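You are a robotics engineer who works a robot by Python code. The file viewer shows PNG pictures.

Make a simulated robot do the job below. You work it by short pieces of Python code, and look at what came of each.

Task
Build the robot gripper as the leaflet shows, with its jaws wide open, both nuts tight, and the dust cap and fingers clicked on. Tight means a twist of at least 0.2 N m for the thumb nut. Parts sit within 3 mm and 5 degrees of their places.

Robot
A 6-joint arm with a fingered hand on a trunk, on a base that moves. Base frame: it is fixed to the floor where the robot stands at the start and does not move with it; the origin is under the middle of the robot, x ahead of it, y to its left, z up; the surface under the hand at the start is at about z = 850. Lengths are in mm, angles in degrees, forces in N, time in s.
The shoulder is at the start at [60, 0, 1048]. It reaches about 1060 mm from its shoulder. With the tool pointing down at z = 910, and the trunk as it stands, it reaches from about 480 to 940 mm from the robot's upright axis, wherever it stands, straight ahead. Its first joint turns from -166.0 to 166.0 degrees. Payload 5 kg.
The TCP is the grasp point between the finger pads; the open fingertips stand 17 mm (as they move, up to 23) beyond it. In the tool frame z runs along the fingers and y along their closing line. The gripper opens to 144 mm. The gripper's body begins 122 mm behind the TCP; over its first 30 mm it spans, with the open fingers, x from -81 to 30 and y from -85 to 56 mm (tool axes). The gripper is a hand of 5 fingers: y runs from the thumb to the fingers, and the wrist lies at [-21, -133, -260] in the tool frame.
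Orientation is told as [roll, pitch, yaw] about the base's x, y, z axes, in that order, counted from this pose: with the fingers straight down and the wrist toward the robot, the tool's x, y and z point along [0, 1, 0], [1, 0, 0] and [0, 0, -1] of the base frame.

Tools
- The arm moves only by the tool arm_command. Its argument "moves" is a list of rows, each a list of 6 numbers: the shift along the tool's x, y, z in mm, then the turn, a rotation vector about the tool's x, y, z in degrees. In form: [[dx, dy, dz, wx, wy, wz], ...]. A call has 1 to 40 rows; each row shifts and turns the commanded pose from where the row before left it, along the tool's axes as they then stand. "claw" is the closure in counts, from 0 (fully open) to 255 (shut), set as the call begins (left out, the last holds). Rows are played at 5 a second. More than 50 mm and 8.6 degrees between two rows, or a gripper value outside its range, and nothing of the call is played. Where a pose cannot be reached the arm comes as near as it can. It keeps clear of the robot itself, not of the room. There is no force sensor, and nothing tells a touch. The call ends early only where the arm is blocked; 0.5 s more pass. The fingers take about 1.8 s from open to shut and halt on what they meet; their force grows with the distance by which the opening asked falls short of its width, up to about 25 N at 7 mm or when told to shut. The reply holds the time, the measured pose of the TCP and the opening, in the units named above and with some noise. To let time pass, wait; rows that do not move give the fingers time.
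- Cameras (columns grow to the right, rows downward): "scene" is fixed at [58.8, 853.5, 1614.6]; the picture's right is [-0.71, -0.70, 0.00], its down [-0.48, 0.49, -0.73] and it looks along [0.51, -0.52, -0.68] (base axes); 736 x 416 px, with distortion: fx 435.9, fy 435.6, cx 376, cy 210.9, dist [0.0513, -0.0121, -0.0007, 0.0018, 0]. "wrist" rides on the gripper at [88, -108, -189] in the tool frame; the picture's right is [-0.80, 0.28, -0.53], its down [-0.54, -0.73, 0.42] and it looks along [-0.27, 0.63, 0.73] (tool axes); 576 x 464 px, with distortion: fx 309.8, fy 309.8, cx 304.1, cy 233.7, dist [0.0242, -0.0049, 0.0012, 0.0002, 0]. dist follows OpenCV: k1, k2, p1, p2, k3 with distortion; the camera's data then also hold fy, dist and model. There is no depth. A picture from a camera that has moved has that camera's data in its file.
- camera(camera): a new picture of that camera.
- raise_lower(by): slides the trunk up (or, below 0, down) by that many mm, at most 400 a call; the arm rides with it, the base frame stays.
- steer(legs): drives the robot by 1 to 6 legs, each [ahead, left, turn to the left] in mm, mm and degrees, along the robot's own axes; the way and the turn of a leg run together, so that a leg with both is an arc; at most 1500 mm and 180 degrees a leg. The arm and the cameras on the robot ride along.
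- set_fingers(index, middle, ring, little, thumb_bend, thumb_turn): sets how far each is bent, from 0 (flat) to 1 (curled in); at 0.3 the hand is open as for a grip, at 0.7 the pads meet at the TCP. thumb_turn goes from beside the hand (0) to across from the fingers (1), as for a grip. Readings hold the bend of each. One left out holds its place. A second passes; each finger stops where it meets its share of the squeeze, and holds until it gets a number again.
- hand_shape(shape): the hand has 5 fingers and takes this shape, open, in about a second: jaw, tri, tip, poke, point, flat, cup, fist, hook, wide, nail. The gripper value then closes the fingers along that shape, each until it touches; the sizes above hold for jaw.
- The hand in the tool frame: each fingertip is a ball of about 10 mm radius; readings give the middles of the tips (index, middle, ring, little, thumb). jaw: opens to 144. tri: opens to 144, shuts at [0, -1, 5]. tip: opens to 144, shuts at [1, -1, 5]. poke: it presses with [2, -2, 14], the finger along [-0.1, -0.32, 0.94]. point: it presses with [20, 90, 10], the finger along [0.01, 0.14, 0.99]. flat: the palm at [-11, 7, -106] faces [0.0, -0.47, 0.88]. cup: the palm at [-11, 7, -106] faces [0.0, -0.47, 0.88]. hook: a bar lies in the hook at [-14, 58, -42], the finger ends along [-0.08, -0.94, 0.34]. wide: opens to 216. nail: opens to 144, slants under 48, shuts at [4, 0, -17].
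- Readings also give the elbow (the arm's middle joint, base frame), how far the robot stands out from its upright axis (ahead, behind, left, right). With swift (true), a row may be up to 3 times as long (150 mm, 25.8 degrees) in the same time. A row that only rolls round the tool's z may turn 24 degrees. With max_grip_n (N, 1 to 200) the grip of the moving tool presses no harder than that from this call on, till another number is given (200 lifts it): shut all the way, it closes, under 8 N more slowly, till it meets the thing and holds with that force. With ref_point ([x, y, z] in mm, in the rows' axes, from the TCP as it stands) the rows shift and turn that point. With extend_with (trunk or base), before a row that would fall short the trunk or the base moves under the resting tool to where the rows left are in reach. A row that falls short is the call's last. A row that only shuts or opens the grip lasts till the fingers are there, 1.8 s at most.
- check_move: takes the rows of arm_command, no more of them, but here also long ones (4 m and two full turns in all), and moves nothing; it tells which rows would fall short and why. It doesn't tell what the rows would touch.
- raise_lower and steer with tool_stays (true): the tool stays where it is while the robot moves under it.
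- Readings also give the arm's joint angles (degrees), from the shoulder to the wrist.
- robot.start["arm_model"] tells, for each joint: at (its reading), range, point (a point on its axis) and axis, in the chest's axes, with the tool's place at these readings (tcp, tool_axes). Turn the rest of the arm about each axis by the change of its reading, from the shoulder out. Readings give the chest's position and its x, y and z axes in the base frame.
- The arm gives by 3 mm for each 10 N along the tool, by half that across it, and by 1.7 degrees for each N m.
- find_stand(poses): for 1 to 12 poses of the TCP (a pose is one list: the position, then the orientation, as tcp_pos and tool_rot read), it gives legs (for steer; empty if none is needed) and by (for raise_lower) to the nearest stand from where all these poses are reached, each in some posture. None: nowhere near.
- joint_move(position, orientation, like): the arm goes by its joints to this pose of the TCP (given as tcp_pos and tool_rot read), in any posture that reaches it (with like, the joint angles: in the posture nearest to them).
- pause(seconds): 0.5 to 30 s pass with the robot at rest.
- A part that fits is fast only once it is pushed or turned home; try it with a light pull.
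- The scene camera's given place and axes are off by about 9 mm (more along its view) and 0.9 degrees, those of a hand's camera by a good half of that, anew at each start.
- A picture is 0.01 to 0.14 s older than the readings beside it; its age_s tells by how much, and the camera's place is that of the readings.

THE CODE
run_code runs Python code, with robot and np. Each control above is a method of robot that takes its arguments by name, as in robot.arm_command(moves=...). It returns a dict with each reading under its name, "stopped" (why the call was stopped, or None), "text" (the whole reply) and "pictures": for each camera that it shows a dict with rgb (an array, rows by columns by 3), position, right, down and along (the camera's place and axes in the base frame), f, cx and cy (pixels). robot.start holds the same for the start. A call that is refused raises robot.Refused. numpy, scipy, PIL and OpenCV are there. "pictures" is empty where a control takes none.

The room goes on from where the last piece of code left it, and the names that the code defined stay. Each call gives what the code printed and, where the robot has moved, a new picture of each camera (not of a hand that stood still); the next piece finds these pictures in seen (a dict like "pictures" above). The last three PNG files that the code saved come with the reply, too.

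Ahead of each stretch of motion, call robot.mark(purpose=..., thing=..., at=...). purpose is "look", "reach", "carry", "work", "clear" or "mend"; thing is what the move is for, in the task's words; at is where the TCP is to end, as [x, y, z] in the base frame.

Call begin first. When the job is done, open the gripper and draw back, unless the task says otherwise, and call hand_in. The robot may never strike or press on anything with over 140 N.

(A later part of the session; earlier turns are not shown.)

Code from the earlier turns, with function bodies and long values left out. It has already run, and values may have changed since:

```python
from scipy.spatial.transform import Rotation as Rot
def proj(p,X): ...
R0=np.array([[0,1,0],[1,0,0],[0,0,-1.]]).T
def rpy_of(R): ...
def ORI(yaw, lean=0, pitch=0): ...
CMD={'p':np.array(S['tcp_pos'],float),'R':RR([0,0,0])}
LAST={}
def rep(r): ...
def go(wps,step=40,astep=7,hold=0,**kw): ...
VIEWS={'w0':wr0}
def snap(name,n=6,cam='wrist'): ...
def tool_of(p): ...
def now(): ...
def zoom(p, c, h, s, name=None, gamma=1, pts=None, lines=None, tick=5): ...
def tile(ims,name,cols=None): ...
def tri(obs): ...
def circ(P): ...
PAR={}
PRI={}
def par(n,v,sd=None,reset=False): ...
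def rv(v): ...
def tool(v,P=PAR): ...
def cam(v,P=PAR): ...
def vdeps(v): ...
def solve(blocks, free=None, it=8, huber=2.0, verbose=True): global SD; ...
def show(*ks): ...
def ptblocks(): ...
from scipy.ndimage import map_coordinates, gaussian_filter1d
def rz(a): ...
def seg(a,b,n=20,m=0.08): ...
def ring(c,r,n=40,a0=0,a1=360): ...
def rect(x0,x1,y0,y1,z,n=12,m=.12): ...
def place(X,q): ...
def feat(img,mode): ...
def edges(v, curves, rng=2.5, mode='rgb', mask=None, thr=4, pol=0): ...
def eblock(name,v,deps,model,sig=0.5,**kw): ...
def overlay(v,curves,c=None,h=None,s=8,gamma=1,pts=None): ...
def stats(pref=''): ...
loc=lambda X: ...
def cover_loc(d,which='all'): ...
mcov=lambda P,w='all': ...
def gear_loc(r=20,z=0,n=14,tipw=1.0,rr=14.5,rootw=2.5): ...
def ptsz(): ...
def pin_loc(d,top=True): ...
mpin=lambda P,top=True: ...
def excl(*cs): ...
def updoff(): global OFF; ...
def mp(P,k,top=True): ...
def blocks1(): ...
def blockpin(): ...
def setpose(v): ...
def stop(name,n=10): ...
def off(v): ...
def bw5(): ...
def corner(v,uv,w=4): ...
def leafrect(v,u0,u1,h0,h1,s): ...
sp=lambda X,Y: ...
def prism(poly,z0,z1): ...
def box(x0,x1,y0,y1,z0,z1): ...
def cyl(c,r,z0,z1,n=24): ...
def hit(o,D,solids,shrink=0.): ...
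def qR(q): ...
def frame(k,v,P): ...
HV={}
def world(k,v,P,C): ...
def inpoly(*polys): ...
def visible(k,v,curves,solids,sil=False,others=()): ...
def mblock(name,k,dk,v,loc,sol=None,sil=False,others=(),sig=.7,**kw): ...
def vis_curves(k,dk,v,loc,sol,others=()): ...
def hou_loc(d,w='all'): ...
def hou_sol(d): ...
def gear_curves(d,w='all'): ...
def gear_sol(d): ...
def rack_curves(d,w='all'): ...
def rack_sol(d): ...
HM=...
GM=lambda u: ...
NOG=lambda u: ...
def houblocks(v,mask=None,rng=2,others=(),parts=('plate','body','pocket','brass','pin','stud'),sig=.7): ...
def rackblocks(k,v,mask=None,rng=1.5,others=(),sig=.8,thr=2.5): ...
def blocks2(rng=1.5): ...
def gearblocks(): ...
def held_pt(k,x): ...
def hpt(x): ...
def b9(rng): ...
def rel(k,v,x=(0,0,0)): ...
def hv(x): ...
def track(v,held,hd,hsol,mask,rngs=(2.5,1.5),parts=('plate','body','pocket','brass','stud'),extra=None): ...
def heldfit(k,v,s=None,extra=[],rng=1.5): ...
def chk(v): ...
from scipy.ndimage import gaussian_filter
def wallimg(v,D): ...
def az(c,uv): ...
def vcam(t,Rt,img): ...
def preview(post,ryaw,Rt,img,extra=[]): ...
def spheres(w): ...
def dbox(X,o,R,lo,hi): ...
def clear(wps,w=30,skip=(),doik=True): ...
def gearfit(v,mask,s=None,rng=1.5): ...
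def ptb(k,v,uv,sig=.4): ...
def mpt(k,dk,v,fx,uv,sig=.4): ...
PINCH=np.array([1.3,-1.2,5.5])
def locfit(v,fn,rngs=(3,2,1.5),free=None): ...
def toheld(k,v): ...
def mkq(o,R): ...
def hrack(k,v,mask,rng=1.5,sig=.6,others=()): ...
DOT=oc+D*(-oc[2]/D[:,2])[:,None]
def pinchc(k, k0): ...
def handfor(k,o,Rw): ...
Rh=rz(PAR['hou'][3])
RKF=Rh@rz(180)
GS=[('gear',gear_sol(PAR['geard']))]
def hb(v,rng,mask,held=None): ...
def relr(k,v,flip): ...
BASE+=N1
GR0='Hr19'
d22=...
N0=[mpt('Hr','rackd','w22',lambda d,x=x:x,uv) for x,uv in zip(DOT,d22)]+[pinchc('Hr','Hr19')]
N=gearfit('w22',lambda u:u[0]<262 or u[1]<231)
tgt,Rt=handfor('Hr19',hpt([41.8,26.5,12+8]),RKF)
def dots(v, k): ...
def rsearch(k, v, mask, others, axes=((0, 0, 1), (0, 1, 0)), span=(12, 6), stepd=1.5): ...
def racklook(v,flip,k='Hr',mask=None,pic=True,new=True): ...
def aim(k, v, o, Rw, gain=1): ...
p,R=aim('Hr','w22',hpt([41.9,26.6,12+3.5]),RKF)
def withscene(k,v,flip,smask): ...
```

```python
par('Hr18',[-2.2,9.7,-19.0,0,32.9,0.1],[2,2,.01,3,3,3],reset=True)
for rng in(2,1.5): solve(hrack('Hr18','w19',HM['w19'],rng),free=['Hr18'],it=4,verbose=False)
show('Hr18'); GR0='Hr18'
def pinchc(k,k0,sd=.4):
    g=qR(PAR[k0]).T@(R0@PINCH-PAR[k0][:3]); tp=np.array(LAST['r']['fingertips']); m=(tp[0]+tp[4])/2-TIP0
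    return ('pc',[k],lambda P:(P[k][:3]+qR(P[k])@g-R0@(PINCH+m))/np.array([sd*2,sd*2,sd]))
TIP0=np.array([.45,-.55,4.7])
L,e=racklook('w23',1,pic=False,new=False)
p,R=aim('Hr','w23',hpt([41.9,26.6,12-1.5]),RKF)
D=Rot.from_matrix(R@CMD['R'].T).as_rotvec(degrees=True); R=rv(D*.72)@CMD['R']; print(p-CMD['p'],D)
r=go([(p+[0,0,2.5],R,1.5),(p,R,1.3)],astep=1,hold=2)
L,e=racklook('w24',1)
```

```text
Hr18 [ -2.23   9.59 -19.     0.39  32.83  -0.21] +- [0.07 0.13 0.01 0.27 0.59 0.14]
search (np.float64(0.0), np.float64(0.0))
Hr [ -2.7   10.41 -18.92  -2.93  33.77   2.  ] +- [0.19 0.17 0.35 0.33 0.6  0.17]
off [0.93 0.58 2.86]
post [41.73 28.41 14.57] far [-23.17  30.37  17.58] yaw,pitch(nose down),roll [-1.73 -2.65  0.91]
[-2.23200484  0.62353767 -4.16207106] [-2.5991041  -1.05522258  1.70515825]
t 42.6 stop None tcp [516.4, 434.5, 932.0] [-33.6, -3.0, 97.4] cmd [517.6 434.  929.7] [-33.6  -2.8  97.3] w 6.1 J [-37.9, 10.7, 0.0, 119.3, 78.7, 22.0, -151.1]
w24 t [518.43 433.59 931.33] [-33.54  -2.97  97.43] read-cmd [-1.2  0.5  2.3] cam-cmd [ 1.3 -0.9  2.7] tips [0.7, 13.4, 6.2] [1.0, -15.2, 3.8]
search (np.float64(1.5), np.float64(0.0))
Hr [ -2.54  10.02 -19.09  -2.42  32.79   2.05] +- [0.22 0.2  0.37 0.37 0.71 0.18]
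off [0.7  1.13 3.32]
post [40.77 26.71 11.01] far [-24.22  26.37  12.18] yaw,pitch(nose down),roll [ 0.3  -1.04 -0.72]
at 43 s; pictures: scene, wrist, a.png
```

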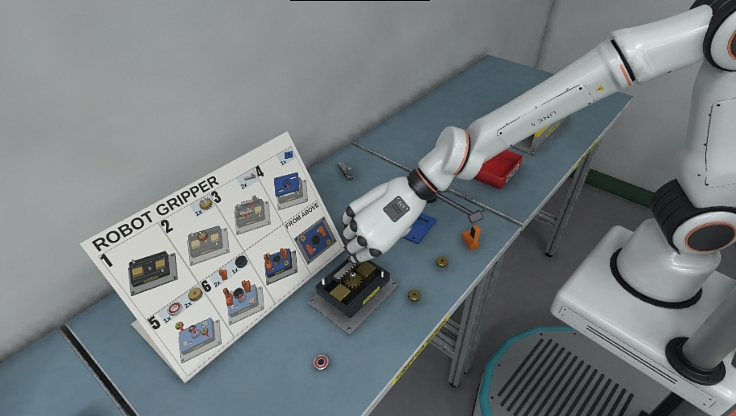

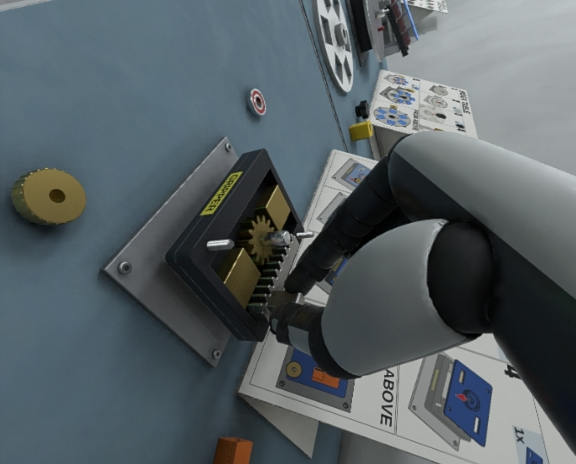

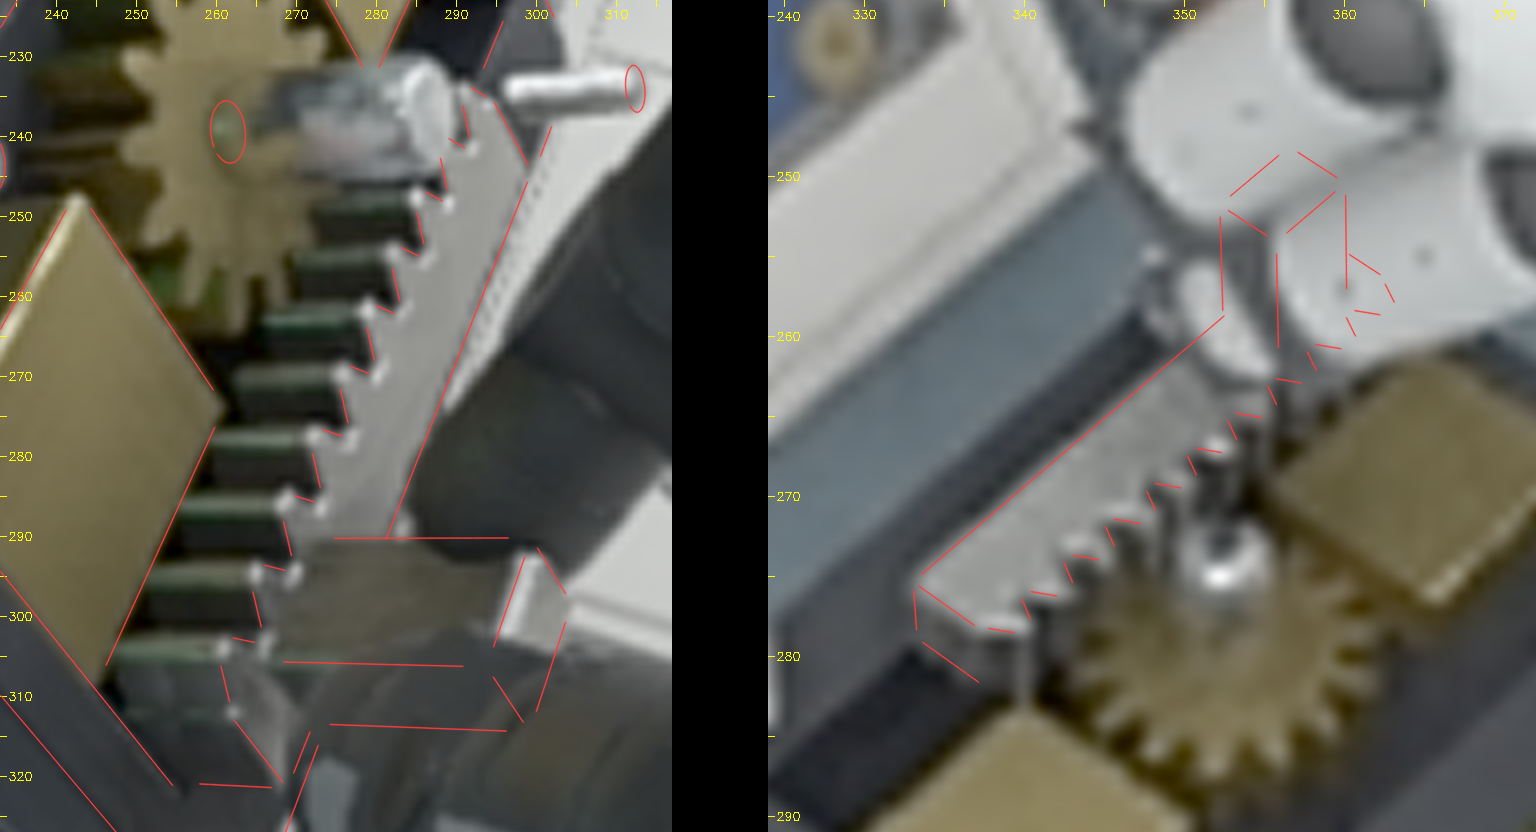

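```python
robot.mark(purpose='work',thing='rack',at=[518,433,919])
r=go([(CMD['p']+hv([1.2,0,0]),None),(CMD['p']+hv([1.2,0,-4.5]),None,1.5)],hold=2)
L,e=racklook('w25',1)
```

```text
t 43.9 stop None tcp [515.8, 433.0, 927.5] [-33.6, -3.0, 97.4] cmd [517.7 432.8 925.2] [-33.6  -2.8  97.3] w 5.5 J [-37.9, 10.9, 0.0, 119.9, 81.1, 22.0, -153.7]
w25 t [517.97 432.26 926.26] [-33.57  -3.02  97.4 ] read-cmd [-1.9  0.2  2.3] cam-cmd [ 0.4 -1.   1. ] tips [0.7, 13.4, 6.2] [1.0, -15.2, 3.8]
search (np.float64(1.5), np.float64(0.0))
Hr [ -2.64   9.32 -19.28  -0.95  31.64   2.78] +- [0.23 0.2  0.37 0.41 0.7  0.24]
off [-0.76  0.69  2.72]
post [42.38 25.94  6.13] far [-22.6   24.2    6.52] yaw,pitch(nose down),roll [ 1.54 -0.34 -1.96]
at 44 s; pictures: scene, wrist, a.png
```

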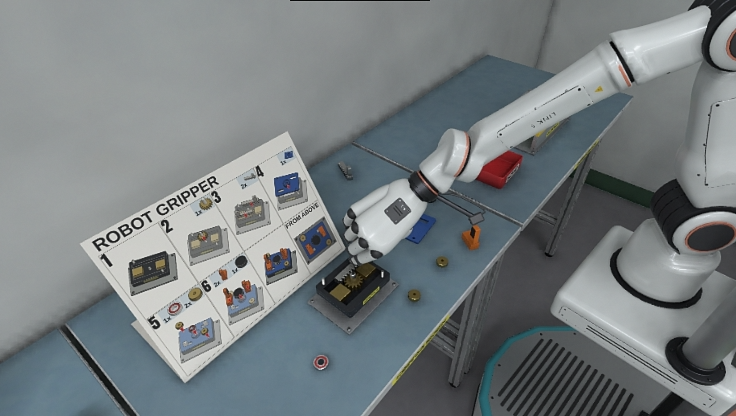

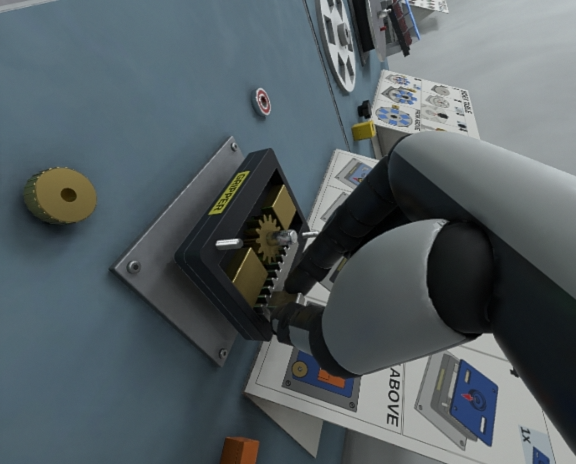

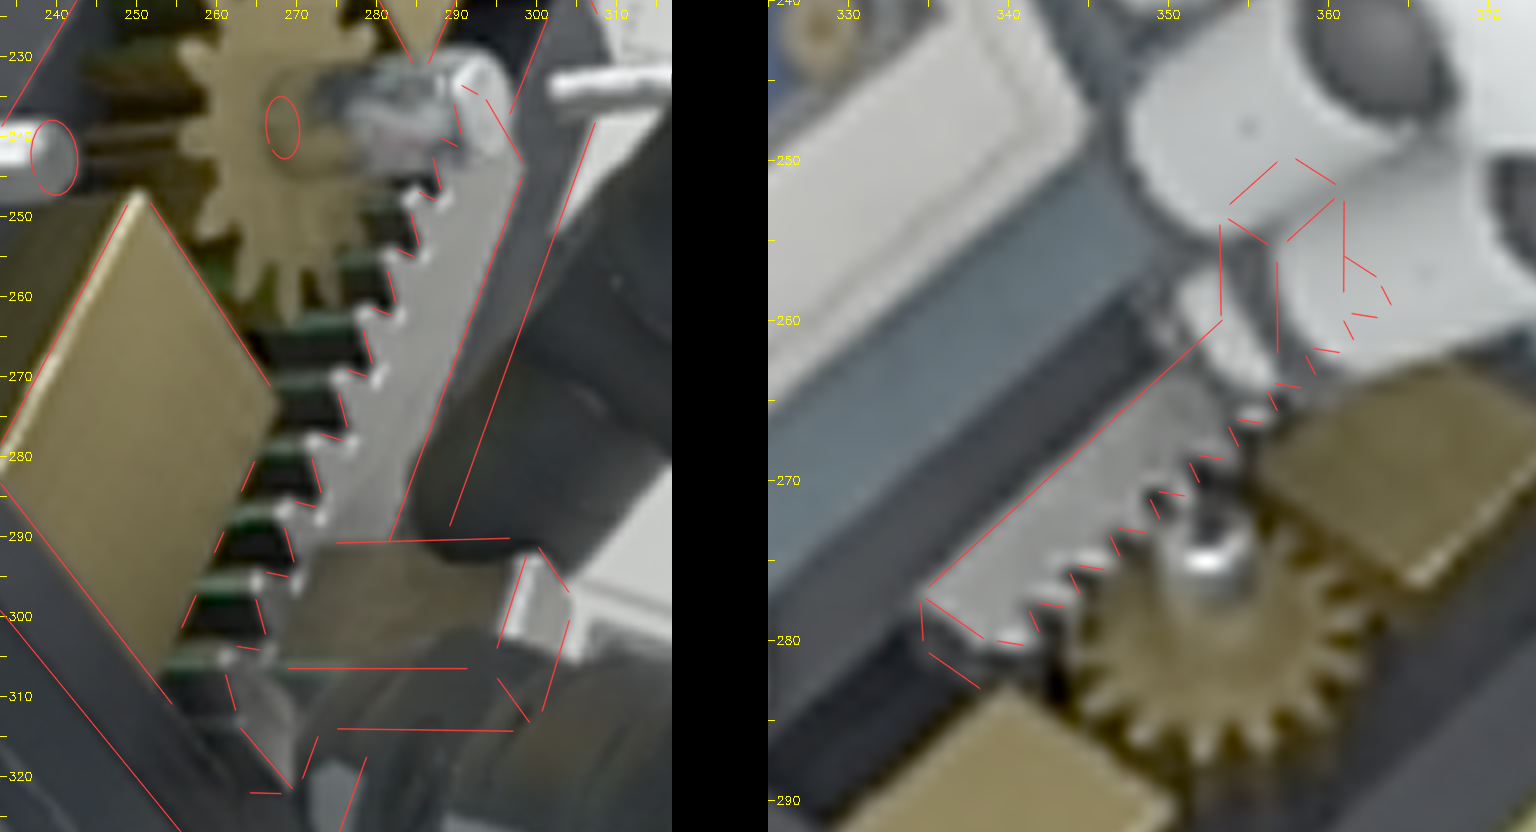

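```python
r=go([(CMD['p']+hv([-.2,.4,-7.5]),None,2)],hold=2)
L,e=racklook('w26',1)
```

```text
t 45.2 stop None tcp [515.3, 434.1, 919.5] [-33.6, -3.0, 97.4] cmd [518.  433.1 917.7] [-33.6  -2.8  97.3] w 5.4 J [-37.9, 11.7, 0.0, 119.9, 83.6, 21.9, -156.3]
w26 t [517.96 433.29 919.34] [-33.51  -3.09  97.37] read-cmd [-2.7  1.   1.8] cam-cmd [0.1 0.5 3.2] tips [0.7, 13.4, 6.2] [1.0, -15.2, 3.8]
search (np.float64(1.5), np.float64(0.0))
Hr [ -2.4    9.11 -19.3    0.17  31.51   3.06] +- [0.28 0.3  0.39 0.84 1.07 0.58]
off [-0.36  1.27  3.87]
post [41.37 26.94 -0.11] far [-23.57  24.06  -0.01] yaw,pitch(nose down),roll [ 2.53 -0.09 -2.05]
at 45 s; pictures: scene, wrist, a.png
```

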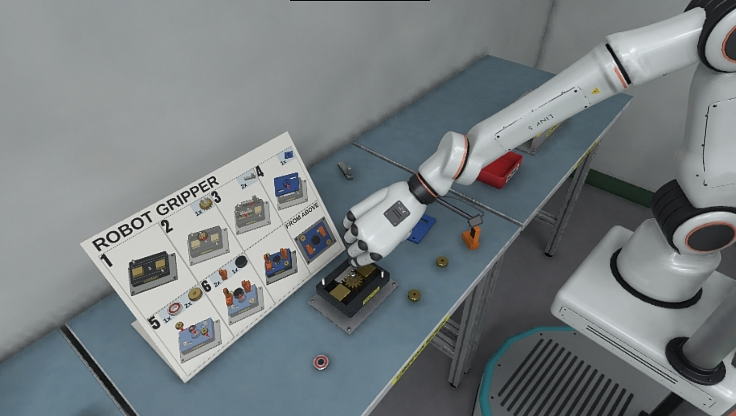

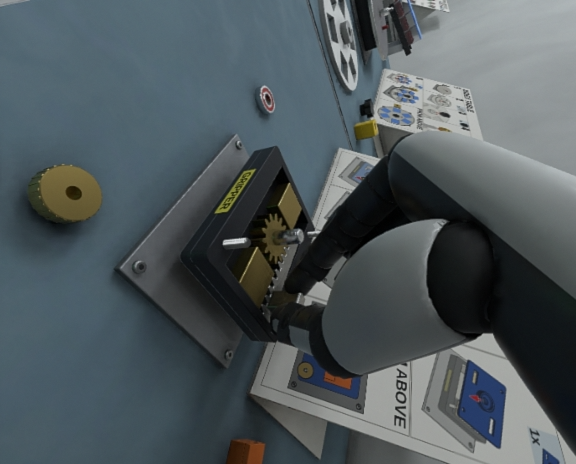

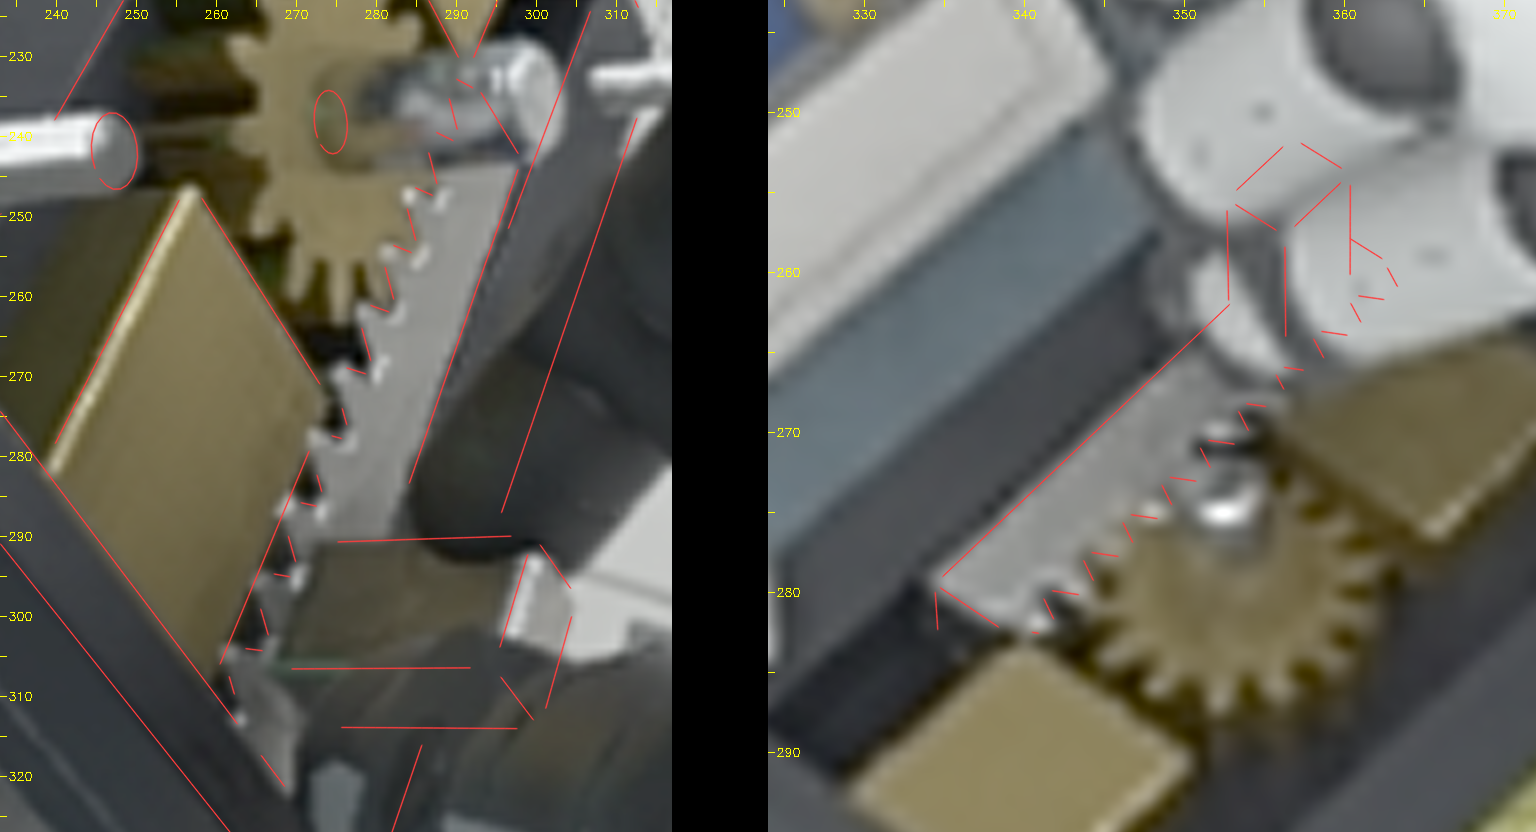

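```python
robot.mark(purpose='clear',thing='rack',at=[515,428,955])
r=go([(CMD['p']+[0,0,1],None)],claw=200,hold=3)
Rk=ORI(PAR['rk1'][3],15); tg1=PAR['rk1'][:3]+[0,0,15.5]-Rk@PINCH; hov=tg1+[-4,2,36]
r=go([(CMD['p']+[0,0,30],None)],step=15)
w27=stop('w27'); s27=snap('s27',10,'scene')
wp=[((545,390,990),ORI(82,-26)),((660,265,1000),ORI(28,-4)),((760,215,965),ORI(-14,12)),(hov,Rk)]
clear(wp+[(tg1,Rk)],w=36)
tile([zoom(w27,(235,275),(60,65),7,gamma=.6),zoom(s27,(350,272),(32,32),14,gamma=.6)],'a.png')
```

```text
t 46.5 stop None tcp [515.8, 434.0, 919.0] [-33.6, -3.0, 97.4] cmd [518.  433.1 918.7] [-33.6  -2.8  97.3] w 28.8 J [-37.8, 11.8, 0.0, 119.9, 83.7, 22.0, -156.5]
t 47.3 stop None tcp [515.3, 433.5, 952.0] [-33.6, -3.0, 97.4] cmd [518.  433.1 948.7] [-33.6  -2.8  97.3] w 30.6 J [-37.8, 8.8, 0.0, 118.4, 70.7, 22.7, -143.2]
w27 t [518.21 432.93 951.11] [-33.61  -3.04  97.45] read-cmd [-2.7  0.4  3.3] cam-cmd [0.8 0.1 4. ] tips [0.0, 26.5, 6.4] [0.4, -27.9, 4.9]
{'leaf': (53, 0, [591.0, 340.0, 994.0]), 'fA': (58, 0, [579.0, 353.0, 993.0]), 'fB': (147, 19, [527.0, 419.0, 962.0]), 'hou': (46, 0, [527.0, 419.0, 962.0]), 'wall': (77, 1, [792.0, 200.0, 884.0]), 'table': (15, 3, [792.0, 200.0, 884.0])} ikerr 0.0
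qmin [ -37.    7.    0.   87.  -38.   21. -123.] qmax [-16.  34.   0. 116.  55.  36.  61.] maxstep [ 1.  2.  0.  3. 16.  3. 20.]
at 47 s; pictures: scene, wrist, a.png
```

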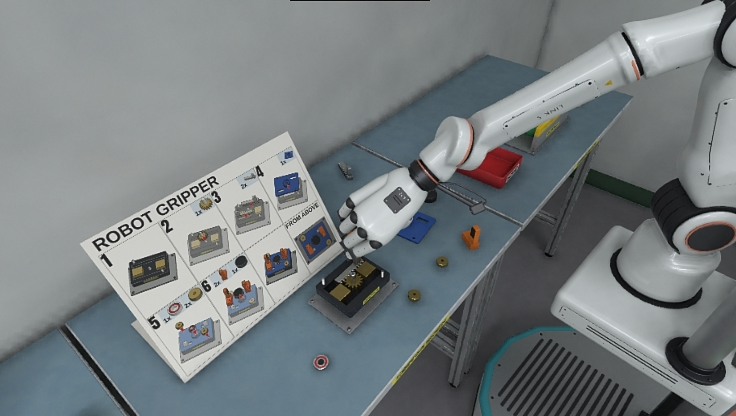

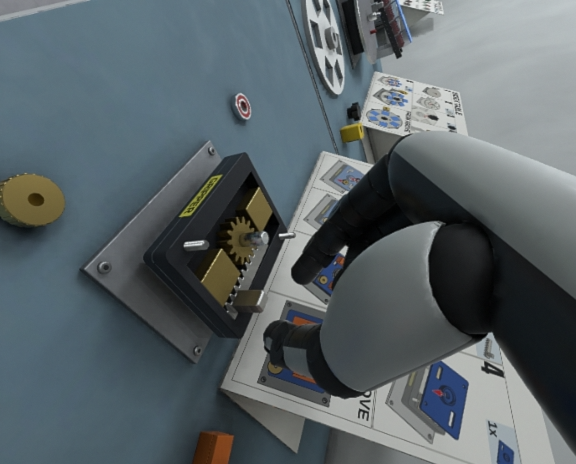

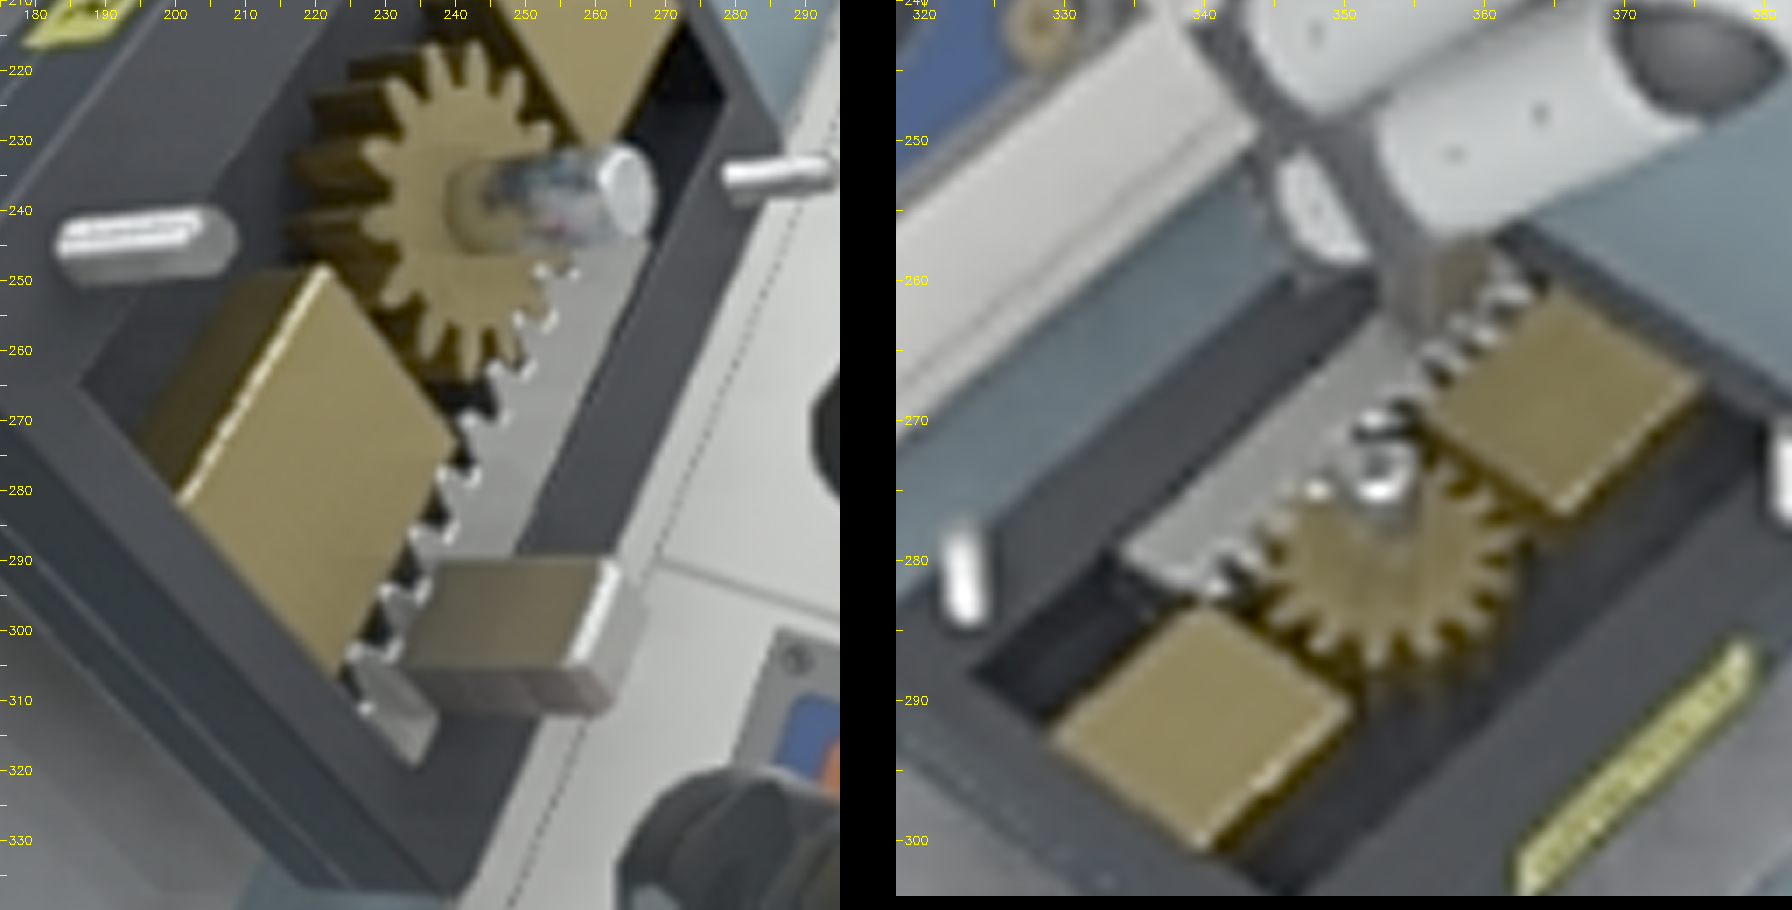

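```python
HM['w27']=HM['w15']
par('rkF',[*hpt([41.8,26.5,0]),PAR['hou'][3]+180],reset=True)
RS=rack_sol(PAR['rackd']); HS=[('hou',hou_sol(PAR['houd']))]
for rng in(3,2,1.5): N1=houblocks('w27',HM['w27'],rng,GS+[('rkF',RS)],('plate','body','pocket','brass','stud')); solve(N1,free=['d_w27'],it=4,verbose=False)
for rng in(2,1.5,1.2):
    N2=rackblocks('rkF','w27',HM['w27'],rng,HS+GS)+rackblocks('rkF','s27',lambda u:u[1]>263,1.2,HS+GS)[:2]+gearfit('w27',lambda u:u[0]<245 or u[1]<229 or u[1]>250,'s27'); solve(N2,free=['rkF','gear'],it=4,verbose=False)
relr('rkF','w27',1); print(rel('gear','w27')); BASE+=N1
robot.mark(purpose='reach',thing='rack',at=[792,200,884])
r=go(wp,step=45,astep=7.5,claw=195,hold=1)
w28=stop('w28'); HM['w28']=HM['w15']
tile([overlay('w28',vis_curves('rk1','rackd','w28',rack_curves,rack_sol),c=(280,290),h=(60,60),s=7,gamma=.7)],'a.png')
```

```text
post [41.48 26.98 -0.63] far [-23.49  25.21  -0.63] yaw,pitch(nose down),roll [1.55 0.   0.  ]
(array([-0.06, -0.1 , -0.32]), array([89.47,  0.  ,  0.  ]))
t 51.8 stop None tcp [788.0, 202.3, 921.6] [14.9, 0.2, -21.2] cmd [788.4 202.1 920.4] [ 15.    0.  -21.3] w 32.5 J [-16.4, 31.0, 0.0, 87.5, -34.9, 30.3, 55.6]
w28 t [789.28 201.52 921.02] [ 14.79   0.18 -21.11] read-cmd [-0.4  0.2  1.2] cam-cmd [ 0.7 -1.   0.7] tips [0.1, 27.2, 6.0] [0.0, -27.5, 4.9]
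at 52 s; pictures: scene, wrist, a.png
```

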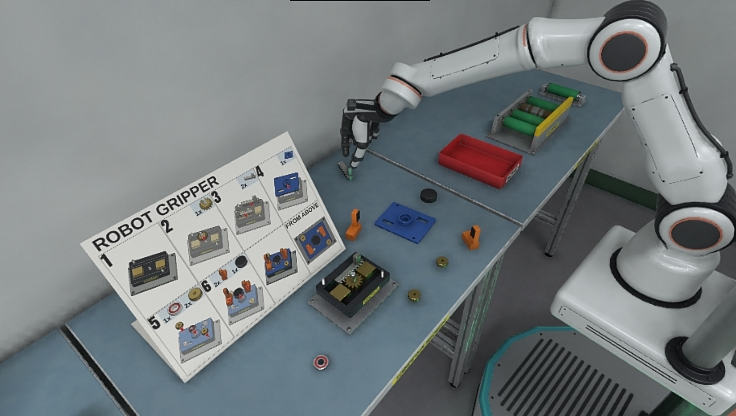

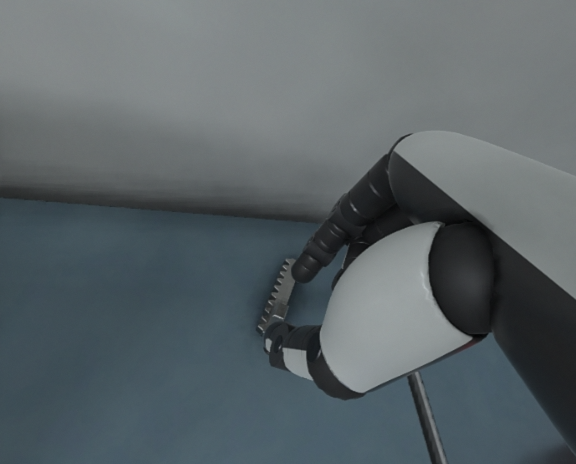

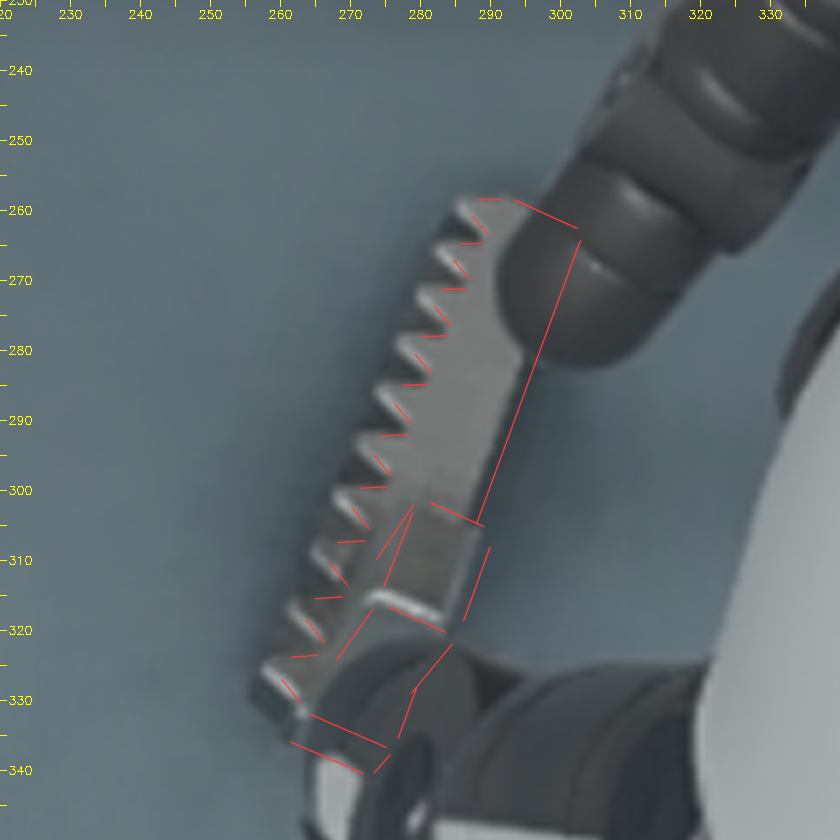

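```python
HM['w28']=inpoly([(288,268),(302,240),(335,195),(390,145),(576,100),(576,464),(480,345),(350,402),(266,368),(260,342),(264,328),(280,317),(322,320),(330,288),(298,286)])
N=locfit('w28',lambda rng:rackblocks('rk1','w28',HM['w28'],rng)); o=off('w28'); print(o)
tg1=PAR['rk1'][:3]+rz(PAR['rk1'][3])@[0,.2,15.5]-Rk@PINCH
r=go([(tg1-o+[0,0,14],Rk),(tg1-o,Rk,8)],hold=2)
w29=stop('w29'); HM['w29']=HM['w28']
N=locfit('w29',lambda rng:rackblocks('rk1','w29',HM['w29'],rng))
t,R=tool('w29'); print('pinch - post (rack frame)',rz(PAR['rk1'][3]).T@(t+R@PINCH-PAR['rk1'][:3]))
tile([overlay('w29',vis_curves('rk1','rackd','w29',rack_curves,rack_sol),c=(290,290),h=(50,56),s=7,gamma=.7)],'a.png')
```

```text
[ 0.56426343 -2.13685897  1.1233244 ]
t 52.8 stop None tcp [793.3, 202.8, 885.0] [14.8, 0.1, -21.1] cmd [791.9 202.4 883.3] [ 15.    0.  -21.3] w 32.5 J [-16.3, 34.3, 0.0, 87.9, -38.0, 26.4, 61.0]
w29 t [794.13 202.31 883.83] [ 14.77   0.1  -21.09] read-cmd [1.4 0.4 1.7] cam-cmd [ 3.   0.2 -0.1] tips [0.1, 27.2, 6.0] [0.0, -27.5, 4.9]
pinch - post (rack frame) [ 0.47127145  1.05344609 15.60982087]
at 53 s; pictures: scene, wrist, a.png
```

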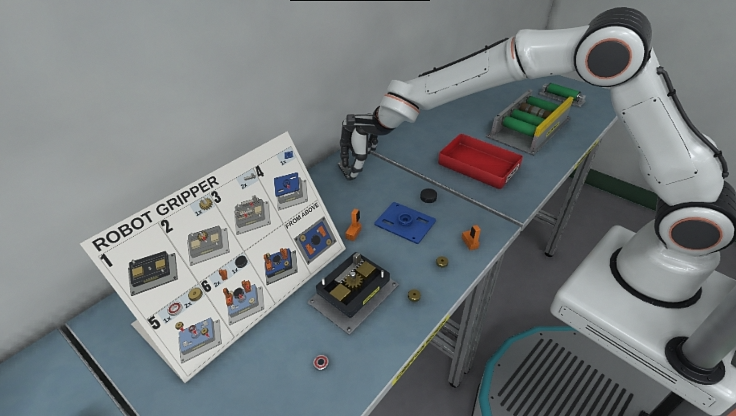

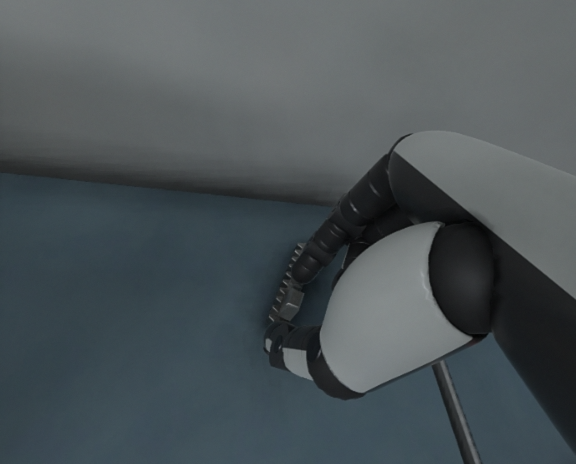

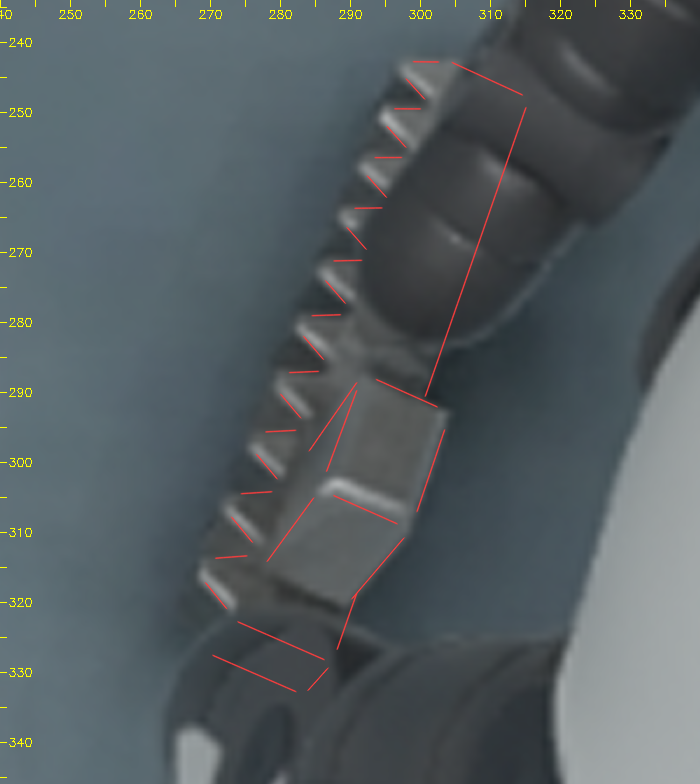

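```python
par('Hr18',mkq(*toheld('rk1','w29')),[2,2,.01,3,3,3],reset=True); print(PAR['Hr18'])
r=robot.arm_command(moves=[[0]*6],claw=255,max_grip_n=15); rep(r)
w30=stop('w30'); tp=np.array(r['fingertips']); TIP0=(tp[0]+tp[4])/2
HM['w30']=HM['w19']
for rng in(2,1.5): solve(hrack('Hr18','w30',HM['w30'],rng),free=['Hr18'],it=4,verbose=False)
show('Hr18')
robot.mark(purpose='carry',thing='rack',at=[461,513,920])
r=go([(CMD['p']+[0,0,12],None,6),(CMD['p']+[-14,8,50],None,20)])
w31=stop('w31'); HM['w31']=HM['w21']
par('Hr',PAR['Hr18'].copy(),[1.5,1.5,1.5,5,2,5],reset=True); rsearch('Hr','w31',HM['w31'],[],span=(12,12))
PRI['Hr']=(PAR['Hr'].copy(),np.array([1.5,1.5,1.5,5,2,5]))
for rng in(1.6,1.3): solve([pinchc('Hr','Hr18')]+hrack('Hr','w31',HM['w31'],rng),free=['Hr'],it=4,verbose=False)
show('Hr'); o,R=frame('Hr','w31',PAR); print(Rot.from_matrix(R).as_euler('ZYX',degrees=True))
tile([overlay('w30',vis_curves('Hr18','rackd','w30',rack_curves,rack_sol),c=(290,285),h=(45,55),s=8,gamma=.7),overlay('w31',vis_curves('Hr','rackd','w31',rack_curves,rack_sol),c=(290,285),h=(45,55),s=8,gamma=.7)],'a.png')
```

```text
[ -1.65466613  -3.69847538 -20.32588533  -0.23805218 -14.77810878  -0.07854493]
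t 54.5 stop None tcp [793.3, 202.7, 884.9] [14.8, 0.1, -21.2] cmd [791.9 202.4 883.3] [ 15.    0.  -21.3] w 8.4 J [-16.3, 34.3, 0.0, 88.0, -38.2, 26.4, 61.2]
w30 t [794.11 202.23 883.79] [ 14.76   0.08 -21.14] read-cmd [1.4 0.3 1.6] cam-cmd [ 2.9  0.1 -0.1] tips [0.4, 13.9, 5.9] [-0.7, -16.4, 2.9]
Hr18 [ -1.66  -3.97 -20.33   0.79 -15.56  -0.33] +- [0.21 0.29 0.01 0.43 0.89 0.33]
t 55.9 stop None tcp [777.4, 209.3, 934.5] [14.8, 0.1, -21.2] cmd [777.9 210.4 933.3] [ 15.    0.  -21.3] w 7.7 J [-17.5, 29.1, 0.0, 88.6, -36.1, 31.7, 56.6]
w31 t [779.09 209.45 933.86] [ 14.68  -0.01 -21.16] read-cmd [-0.5 -1.1  1.2] cam-cmd [ 1.7 -0.8  0.5] tips [0.4, 13.9, 5.9] [0.2, -15.2, 4.3]
search (np.float64(0.0), np.float64(4.5))
Hr [ -2.33  -3.75 -20.77  -2.4  -17.08   3.96] +- [0.42 0.51 0.42 1.63 1.33 1.24]
[-23.13825233   3.81486734  -2.56160603]
at 56 s; pictures: scene, wrist, a.png
```

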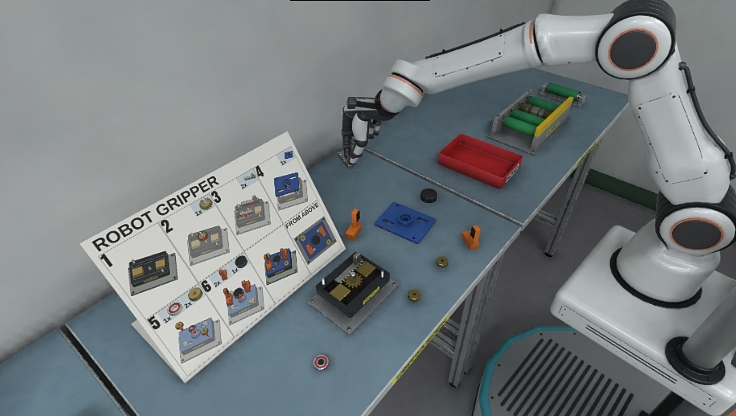

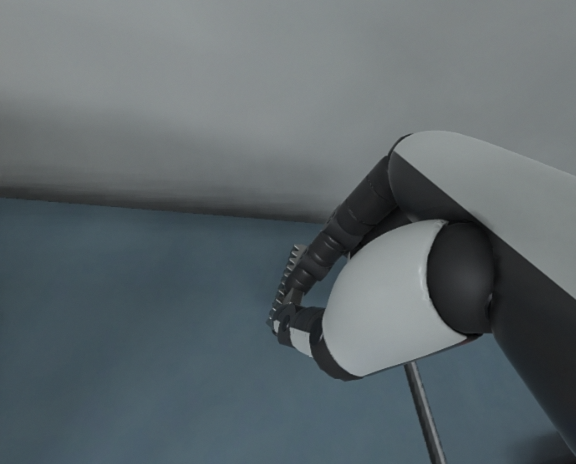

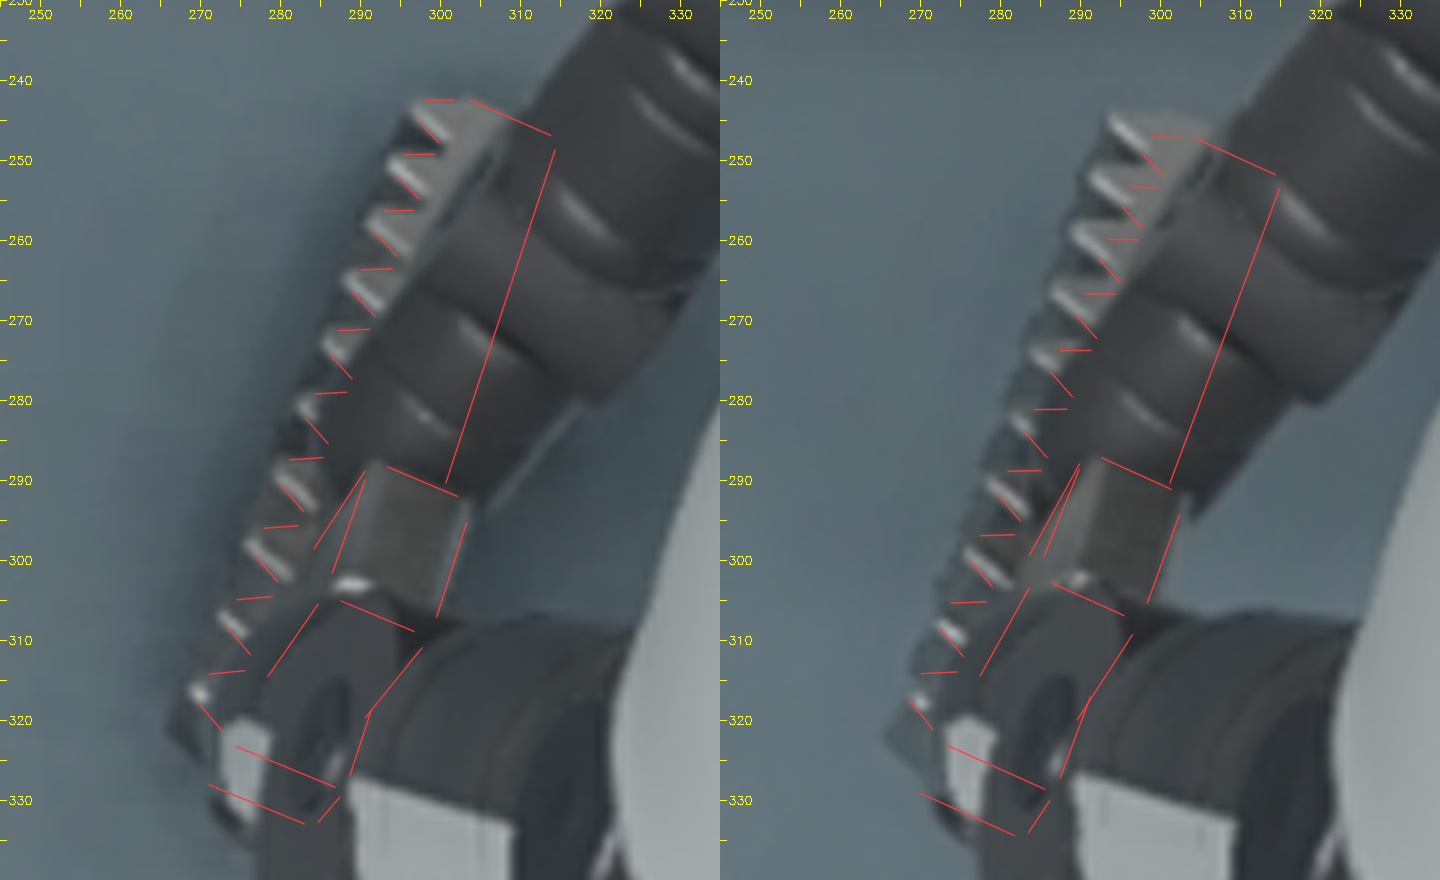

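```python
HM['r1']=inpoly([(283,284),(292,267),(297,257),(309,241),(335,195),(390,145),(576,100),(576,464),(480,345),(345,382),(274,345),(269,330),(273,316),(279,307),(287,301),(300,304),(306,304),(308,292),(292,286)])
def infit(k,v,mask,others=[],span=(6,6)):
    rsearch(k,v,mask,[o for o in others if o[0]!='hou'],span=span,stepd=1)
    PRI[k]=(PAR[k].copy(),np.array([1.5,1.5,1.5,5,1.5,5]))
    for rng in(1.6,1.3,1.2): solve([pinchc(k,GR0)]+hrack(k,v,mask,rng,others=others),free=[k],it=4,verbose=False)
    show(k)
PAR['Hr']=PAR['Hr18'].copy(); infit('Hr','w31',HM['r1'])
o,R=frame('Hr','w31',PAR); print(Rot.from_matrix(R).as_euler('ZYX',degrees=True))
tgt,Rt=handfor('Hr',hpt([-41.5,-26.5,12+14]),Rh); print(tgt,rpy_of(Rt))
wp=[((650,275,1000),ORI(-30,15)),((510,430,992),ORI(-58,15,-1)),(tgt+[3,-8,22],Rt),(tgt,Rt,12)]
clear(wp+[(tgt-[0,0,26],Rt)],w=12)
tile([overlay('w31',vis_curves('Hr','rackd','w31',rack_curves,rack_sol),c=(290,285),h=(45,55),s=8,gamma=.7)],'a.png')
```

```text
search (np.float64(0.0), np.float64(2.0))
Hr [ -1.43  -4.55 -20.88   2.27 -17.6    1.97] +- [0.23 0.23 0.36 0.35 0.6  0.24]
[-18.69011125   2.06009591  -2.84616079]
[459.71102715 511.50445254 947.73222118] [ 17.60909192  -1.94107692 -88.45335497]
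{'leaf': (75, 0, [588.0, 344.0, 996.0]), 'fA': (60, 3, [619.0, 309.0, 998.0]), 'fB': (159, 8, [557.0, 378.0, 995.0]), 'hou': (3, 3, [460.0, 512.0, 922.0]), 'wall': (113, 1, [760.0, 220.0, 943.0]), 'table': (51, 3, [460.0, 512.0, 922.0])} ikerr 0.0
qmin [-65.  13.   0.  49. -85.  33.  61.] qmax [-19.  54.   0. 102. -40. 139. 111.] maxstep [ 3.  5.  0.  8.  5. 10.  5.]
at 56 s; pictures: a.png
```

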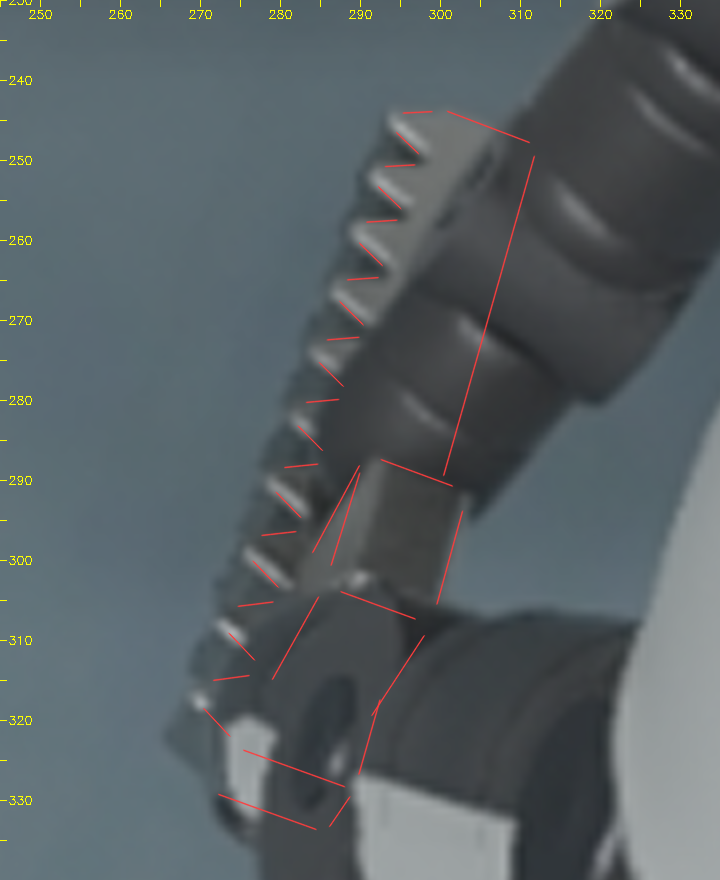

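```python
r=go(wp,step=40,astep=6,hold=2)
w32=stop('w32')
tile([overlay('w32',vis_curves('Hr','rackd','w32',rack_curves,rack_sol)+vis_curves('hou','houd','w32',hou_loc,hou_sol),c=(260,270),h=(100,100),s=6,gamma=.7)],'a.png')
```

```text
t 60.0 stop None tcp [460.4, 512.3, 949.2] [17.6, -2.1, -88.6] cmd [459.7 511.5 947.7] [ 17.6  -1.9 -88.5] w 7.7 J [-65.4, 52.5, 0.0, 49.0, -83.2, 137.4, 105.9]
w32 t [461.13 511.72 948.8 ] [ 17.48  -2.18 -88.55] read-cmd [0.7 0.8 1.5] cam-cmd [1.2 0.8 1.7] tips [0.4, 13.9, 5.9] [0.2, -15.2, 4.3]
at 60 s; pictures: scene, wrist, a.png
```

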